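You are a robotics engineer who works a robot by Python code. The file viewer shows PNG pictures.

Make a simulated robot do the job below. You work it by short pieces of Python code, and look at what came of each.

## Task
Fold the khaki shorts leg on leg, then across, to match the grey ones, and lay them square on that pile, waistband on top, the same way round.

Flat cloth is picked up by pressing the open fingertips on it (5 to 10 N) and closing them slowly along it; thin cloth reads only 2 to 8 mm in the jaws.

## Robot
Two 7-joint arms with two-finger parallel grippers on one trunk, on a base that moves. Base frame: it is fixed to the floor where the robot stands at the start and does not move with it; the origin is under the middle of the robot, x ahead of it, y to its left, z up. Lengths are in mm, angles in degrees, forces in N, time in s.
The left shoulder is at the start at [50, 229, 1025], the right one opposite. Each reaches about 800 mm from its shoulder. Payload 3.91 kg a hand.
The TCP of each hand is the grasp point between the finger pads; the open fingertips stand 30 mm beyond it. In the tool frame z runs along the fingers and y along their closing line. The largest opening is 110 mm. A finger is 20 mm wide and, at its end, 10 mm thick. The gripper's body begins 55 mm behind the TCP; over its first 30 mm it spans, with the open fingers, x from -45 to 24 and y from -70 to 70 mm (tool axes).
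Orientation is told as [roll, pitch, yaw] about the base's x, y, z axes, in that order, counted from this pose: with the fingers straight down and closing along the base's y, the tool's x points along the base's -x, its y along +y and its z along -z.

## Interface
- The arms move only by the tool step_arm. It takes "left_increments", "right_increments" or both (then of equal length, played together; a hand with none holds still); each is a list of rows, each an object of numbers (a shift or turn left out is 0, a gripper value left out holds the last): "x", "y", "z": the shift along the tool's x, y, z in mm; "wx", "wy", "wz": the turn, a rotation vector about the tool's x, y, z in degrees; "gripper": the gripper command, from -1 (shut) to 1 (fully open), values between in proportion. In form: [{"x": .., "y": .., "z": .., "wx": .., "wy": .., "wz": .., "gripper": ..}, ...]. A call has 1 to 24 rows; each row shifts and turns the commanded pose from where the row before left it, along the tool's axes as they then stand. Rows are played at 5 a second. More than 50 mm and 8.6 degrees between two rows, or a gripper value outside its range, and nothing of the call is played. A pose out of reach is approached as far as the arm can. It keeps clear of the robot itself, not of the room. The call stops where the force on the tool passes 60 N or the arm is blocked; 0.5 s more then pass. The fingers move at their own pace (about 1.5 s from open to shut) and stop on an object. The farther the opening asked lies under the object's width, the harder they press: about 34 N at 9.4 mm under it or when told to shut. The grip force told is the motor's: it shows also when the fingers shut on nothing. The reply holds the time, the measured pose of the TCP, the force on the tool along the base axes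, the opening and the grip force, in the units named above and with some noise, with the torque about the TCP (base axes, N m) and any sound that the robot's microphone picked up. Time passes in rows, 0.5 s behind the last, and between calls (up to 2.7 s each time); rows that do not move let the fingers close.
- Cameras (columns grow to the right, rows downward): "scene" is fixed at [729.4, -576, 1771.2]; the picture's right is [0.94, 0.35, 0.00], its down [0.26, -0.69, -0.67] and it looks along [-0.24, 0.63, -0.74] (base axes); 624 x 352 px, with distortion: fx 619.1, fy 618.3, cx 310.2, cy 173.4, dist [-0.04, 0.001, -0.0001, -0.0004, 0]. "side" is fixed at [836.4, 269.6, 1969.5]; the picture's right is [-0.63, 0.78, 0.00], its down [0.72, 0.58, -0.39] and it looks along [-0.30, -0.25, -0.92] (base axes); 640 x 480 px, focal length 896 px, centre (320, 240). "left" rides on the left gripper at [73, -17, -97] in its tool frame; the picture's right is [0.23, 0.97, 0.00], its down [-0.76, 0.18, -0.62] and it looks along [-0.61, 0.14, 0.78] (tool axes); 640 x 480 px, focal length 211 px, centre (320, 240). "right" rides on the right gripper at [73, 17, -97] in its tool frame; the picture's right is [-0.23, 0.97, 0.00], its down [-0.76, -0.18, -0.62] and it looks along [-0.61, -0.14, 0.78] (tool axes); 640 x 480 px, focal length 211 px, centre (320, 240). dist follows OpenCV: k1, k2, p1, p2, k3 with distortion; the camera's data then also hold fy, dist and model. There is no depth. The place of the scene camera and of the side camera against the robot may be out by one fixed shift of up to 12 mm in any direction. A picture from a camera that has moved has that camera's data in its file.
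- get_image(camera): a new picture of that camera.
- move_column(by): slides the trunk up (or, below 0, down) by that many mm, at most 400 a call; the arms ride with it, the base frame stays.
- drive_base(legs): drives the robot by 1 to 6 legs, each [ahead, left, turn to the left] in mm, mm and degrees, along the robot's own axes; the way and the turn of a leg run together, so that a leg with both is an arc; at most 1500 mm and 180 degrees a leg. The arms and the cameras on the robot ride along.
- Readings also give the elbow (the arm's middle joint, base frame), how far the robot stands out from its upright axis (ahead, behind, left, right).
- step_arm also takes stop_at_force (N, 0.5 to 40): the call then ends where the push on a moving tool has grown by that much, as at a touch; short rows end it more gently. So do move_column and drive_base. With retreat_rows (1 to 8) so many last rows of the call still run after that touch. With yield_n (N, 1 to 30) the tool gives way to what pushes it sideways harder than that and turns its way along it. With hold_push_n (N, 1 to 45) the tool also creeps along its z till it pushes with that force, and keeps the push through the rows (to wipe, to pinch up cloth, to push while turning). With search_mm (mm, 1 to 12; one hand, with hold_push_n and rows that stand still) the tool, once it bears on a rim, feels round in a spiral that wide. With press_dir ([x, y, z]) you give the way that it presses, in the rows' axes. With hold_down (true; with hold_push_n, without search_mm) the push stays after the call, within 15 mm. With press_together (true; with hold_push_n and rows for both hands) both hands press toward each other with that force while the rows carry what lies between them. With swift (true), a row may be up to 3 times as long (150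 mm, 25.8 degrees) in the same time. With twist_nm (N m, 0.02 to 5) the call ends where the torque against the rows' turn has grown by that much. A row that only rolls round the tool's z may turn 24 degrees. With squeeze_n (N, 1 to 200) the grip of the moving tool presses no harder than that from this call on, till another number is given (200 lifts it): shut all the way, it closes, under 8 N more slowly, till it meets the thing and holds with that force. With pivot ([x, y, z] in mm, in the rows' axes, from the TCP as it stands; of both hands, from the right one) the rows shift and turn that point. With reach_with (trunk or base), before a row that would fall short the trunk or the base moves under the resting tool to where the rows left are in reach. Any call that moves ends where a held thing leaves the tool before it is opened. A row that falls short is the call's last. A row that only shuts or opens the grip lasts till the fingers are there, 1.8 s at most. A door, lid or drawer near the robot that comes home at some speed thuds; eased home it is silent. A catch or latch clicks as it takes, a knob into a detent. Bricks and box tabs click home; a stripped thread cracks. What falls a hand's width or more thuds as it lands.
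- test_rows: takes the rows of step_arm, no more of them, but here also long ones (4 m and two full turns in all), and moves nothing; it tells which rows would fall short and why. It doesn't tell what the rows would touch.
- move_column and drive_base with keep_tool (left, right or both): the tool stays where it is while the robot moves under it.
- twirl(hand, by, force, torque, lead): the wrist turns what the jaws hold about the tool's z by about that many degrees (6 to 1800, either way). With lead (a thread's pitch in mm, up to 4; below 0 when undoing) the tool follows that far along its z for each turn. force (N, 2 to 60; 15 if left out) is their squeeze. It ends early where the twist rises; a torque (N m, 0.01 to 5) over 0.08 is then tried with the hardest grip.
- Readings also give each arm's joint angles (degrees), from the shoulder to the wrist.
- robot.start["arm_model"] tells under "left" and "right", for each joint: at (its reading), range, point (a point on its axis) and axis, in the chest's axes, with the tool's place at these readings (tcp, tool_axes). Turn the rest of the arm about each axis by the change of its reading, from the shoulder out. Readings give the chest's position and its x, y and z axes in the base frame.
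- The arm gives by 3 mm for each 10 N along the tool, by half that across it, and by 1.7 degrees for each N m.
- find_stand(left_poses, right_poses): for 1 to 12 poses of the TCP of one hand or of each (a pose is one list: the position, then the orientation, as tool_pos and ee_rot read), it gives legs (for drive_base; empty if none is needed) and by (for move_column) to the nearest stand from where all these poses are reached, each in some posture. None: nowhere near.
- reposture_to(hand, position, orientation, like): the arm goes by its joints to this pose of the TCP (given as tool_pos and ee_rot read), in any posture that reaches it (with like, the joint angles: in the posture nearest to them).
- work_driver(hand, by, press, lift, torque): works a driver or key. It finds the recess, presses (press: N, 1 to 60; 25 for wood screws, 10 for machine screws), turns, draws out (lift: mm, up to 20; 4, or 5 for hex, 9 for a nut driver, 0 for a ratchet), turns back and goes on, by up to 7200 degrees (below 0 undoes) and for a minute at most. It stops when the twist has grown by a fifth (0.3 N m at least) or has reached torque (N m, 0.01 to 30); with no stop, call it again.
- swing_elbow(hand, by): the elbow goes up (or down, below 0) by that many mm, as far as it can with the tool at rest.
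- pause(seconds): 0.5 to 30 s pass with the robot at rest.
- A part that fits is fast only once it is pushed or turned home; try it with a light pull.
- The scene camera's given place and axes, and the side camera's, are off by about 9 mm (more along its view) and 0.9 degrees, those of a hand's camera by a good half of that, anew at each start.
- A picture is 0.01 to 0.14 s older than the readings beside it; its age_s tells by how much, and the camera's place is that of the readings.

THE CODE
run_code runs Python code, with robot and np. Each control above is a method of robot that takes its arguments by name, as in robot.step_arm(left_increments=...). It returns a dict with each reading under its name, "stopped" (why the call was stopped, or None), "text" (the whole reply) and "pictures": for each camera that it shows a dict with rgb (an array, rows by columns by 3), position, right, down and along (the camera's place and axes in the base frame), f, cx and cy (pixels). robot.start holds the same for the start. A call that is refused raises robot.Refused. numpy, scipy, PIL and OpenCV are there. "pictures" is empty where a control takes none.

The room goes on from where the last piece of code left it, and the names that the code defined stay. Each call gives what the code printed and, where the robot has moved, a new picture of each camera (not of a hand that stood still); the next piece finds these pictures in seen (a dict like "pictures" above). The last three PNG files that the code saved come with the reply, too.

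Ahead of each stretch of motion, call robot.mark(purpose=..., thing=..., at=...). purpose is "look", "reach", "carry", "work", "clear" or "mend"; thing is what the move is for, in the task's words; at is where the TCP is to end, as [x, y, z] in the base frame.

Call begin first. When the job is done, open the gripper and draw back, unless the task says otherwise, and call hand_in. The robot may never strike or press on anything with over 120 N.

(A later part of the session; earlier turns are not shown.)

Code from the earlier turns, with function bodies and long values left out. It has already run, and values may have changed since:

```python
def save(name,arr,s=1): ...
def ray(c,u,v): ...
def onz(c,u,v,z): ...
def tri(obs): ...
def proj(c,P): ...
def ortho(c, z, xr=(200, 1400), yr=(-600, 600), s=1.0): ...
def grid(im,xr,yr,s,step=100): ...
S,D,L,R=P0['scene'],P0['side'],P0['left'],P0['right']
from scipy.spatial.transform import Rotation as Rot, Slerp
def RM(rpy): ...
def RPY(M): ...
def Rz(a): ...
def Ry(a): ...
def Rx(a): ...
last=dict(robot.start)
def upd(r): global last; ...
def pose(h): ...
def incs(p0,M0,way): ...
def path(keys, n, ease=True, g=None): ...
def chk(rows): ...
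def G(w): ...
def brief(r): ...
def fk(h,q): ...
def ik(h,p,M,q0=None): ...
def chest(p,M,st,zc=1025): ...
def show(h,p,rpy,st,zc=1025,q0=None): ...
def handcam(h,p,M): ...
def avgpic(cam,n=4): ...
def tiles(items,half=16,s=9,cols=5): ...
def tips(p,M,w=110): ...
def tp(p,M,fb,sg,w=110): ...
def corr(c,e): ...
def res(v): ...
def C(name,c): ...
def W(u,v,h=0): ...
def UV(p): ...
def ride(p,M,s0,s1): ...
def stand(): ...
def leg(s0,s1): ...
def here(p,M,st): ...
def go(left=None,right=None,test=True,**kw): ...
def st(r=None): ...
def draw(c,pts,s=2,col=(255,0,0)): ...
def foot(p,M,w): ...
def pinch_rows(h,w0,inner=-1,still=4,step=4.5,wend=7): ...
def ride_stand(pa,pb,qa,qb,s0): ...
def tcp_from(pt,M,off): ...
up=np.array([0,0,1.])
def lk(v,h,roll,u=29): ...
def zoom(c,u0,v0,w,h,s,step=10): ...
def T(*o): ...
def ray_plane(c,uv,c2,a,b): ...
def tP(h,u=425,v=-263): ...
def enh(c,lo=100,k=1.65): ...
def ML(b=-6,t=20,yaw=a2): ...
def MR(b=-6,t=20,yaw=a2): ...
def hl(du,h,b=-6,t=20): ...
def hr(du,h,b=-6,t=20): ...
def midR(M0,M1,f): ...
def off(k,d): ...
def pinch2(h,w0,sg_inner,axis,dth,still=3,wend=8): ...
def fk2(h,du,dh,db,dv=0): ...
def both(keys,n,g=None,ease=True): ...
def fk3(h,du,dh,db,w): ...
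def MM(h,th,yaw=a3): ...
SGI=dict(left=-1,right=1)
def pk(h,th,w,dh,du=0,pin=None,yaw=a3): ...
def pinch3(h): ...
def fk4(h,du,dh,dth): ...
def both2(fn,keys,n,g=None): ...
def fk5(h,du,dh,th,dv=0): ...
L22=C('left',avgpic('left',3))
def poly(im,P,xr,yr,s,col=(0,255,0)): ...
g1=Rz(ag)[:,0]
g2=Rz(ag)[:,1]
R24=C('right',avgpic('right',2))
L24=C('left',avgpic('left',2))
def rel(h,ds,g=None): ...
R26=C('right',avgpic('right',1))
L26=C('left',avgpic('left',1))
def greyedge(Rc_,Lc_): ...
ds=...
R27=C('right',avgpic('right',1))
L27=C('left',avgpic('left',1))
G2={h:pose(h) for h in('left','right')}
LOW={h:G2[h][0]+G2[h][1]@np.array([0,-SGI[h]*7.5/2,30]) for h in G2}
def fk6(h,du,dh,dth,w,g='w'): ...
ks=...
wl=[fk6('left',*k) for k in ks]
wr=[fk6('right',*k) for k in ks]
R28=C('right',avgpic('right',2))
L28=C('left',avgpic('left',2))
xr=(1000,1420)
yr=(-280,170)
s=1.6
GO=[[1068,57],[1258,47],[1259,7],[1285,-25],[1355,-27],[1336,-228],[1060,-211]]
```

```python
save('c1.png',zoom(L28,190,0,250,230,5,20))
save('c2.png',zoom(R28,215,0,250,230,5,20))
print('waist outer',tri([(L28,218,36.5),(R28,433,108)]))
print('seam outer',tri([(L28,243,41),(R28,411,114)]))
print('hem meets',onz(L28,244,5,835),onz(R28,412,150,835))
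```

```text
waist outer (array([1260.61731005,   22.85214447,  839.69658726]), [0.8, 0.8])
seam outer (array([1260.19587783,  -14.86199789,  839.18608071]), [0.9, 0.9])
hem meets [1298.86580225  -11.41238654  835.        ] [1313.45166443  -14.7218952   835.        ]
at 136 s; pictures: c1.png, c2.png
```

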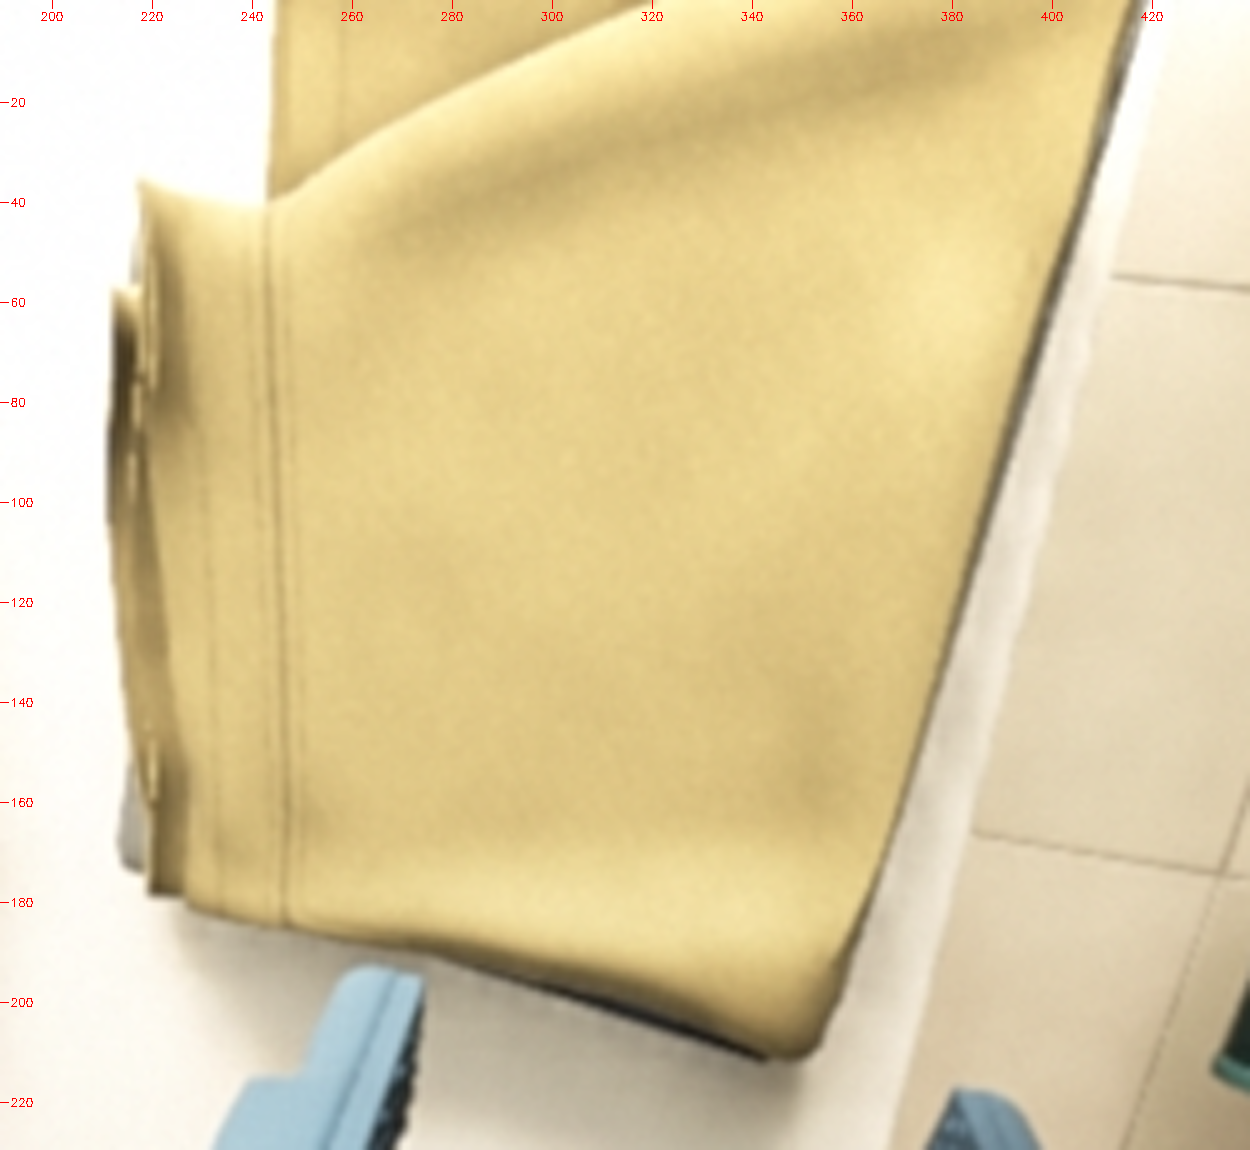

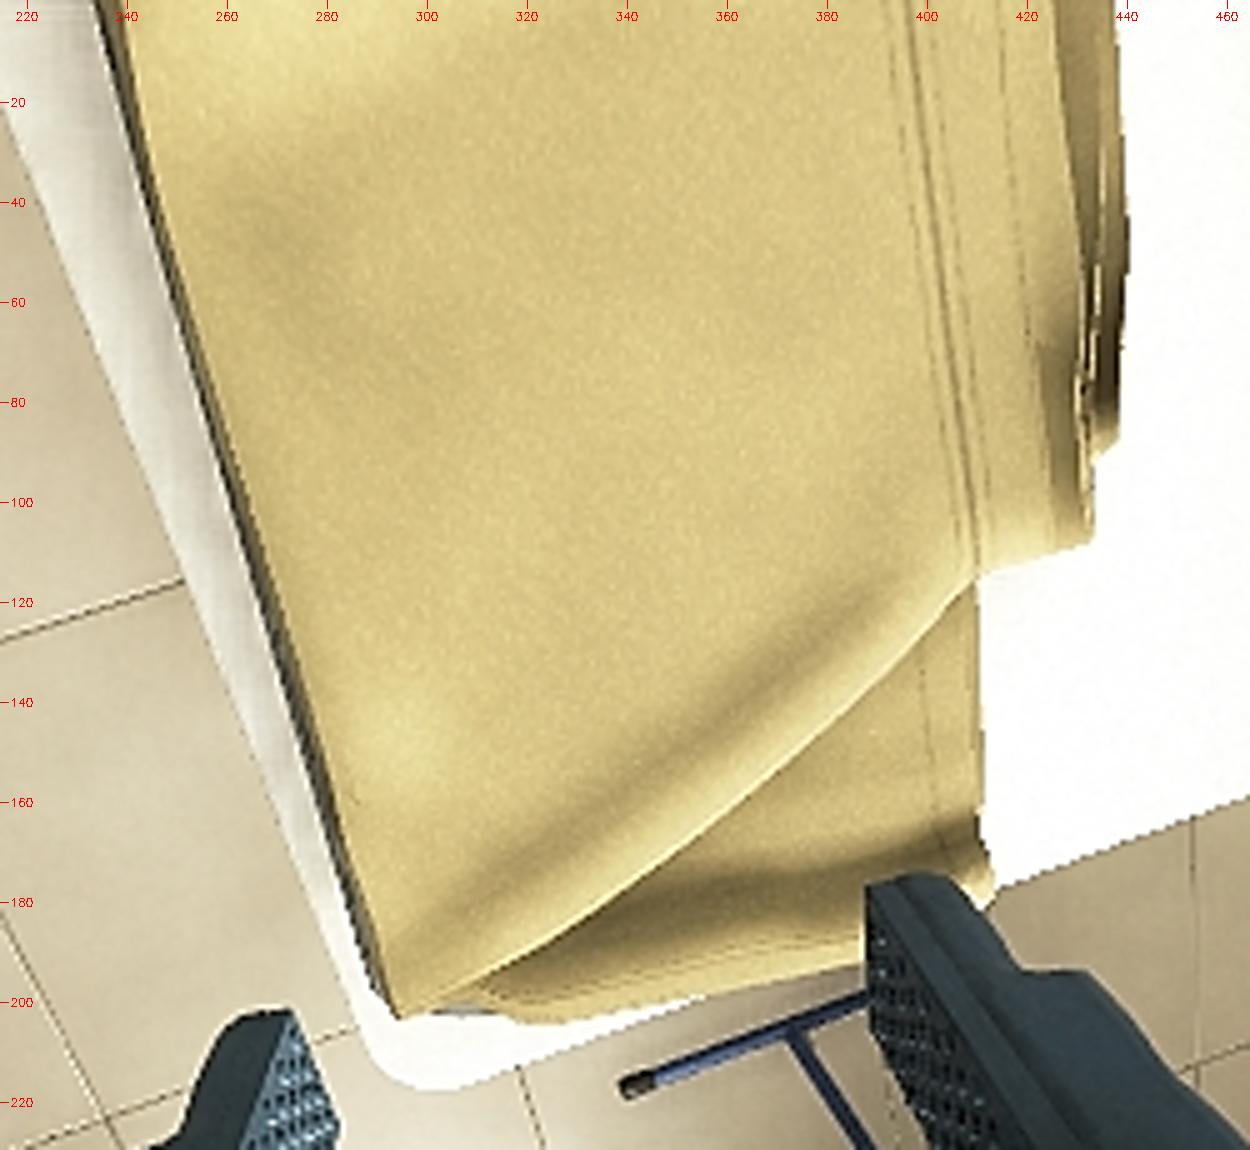

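```python
print('grey waist corner now',onz(L28,214,174,823).round(),'before',onz(L22,274.5,214,823).round())
print('khaki crease/waist',onz(L28,219.5,178.5,842).round(),'crease/fold',onz(L28,350,211,836).round())
a=onz(L28,360,195,838);b=onz(R28,294,203,838);print('fold edge',a.round(),b.round(),np.degrees(np.arctan2(*(b-a)[1::-1])))
a=onz(L28,363,185,822);b=onz(L28,417,5,822);print('grey fold edge',a.round(),b.round(),np.degrees(np.arctan2(*(b-a)[1::-1])))
S29=robot.get_image(camera='scene')['pictures']['scene']
save('c1.png',np.hstack([S['rgb'][190:340,560:624],S29['rgb'][190:340,560:624]]),4)
```

```text
grey waist corner now [1066.   47.  823.] before [1071.   55.  823.]
khaki crease/waist [1066.   23.  842.] crease/fold [1063. -214.  836.]
fold edge [1093. -223.  838.] [1339. -230.  838.] -1.6762456031399742
grey fold edge [1107. -224.  822.] [1325. -230.  822.] -1.566868351987244
at 136 s; pictures: c1.png
```

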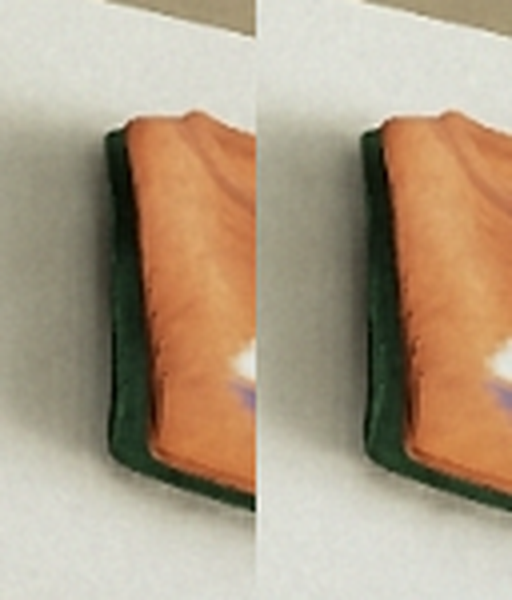

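Request:
hand_in()

```text
Handed in.
```

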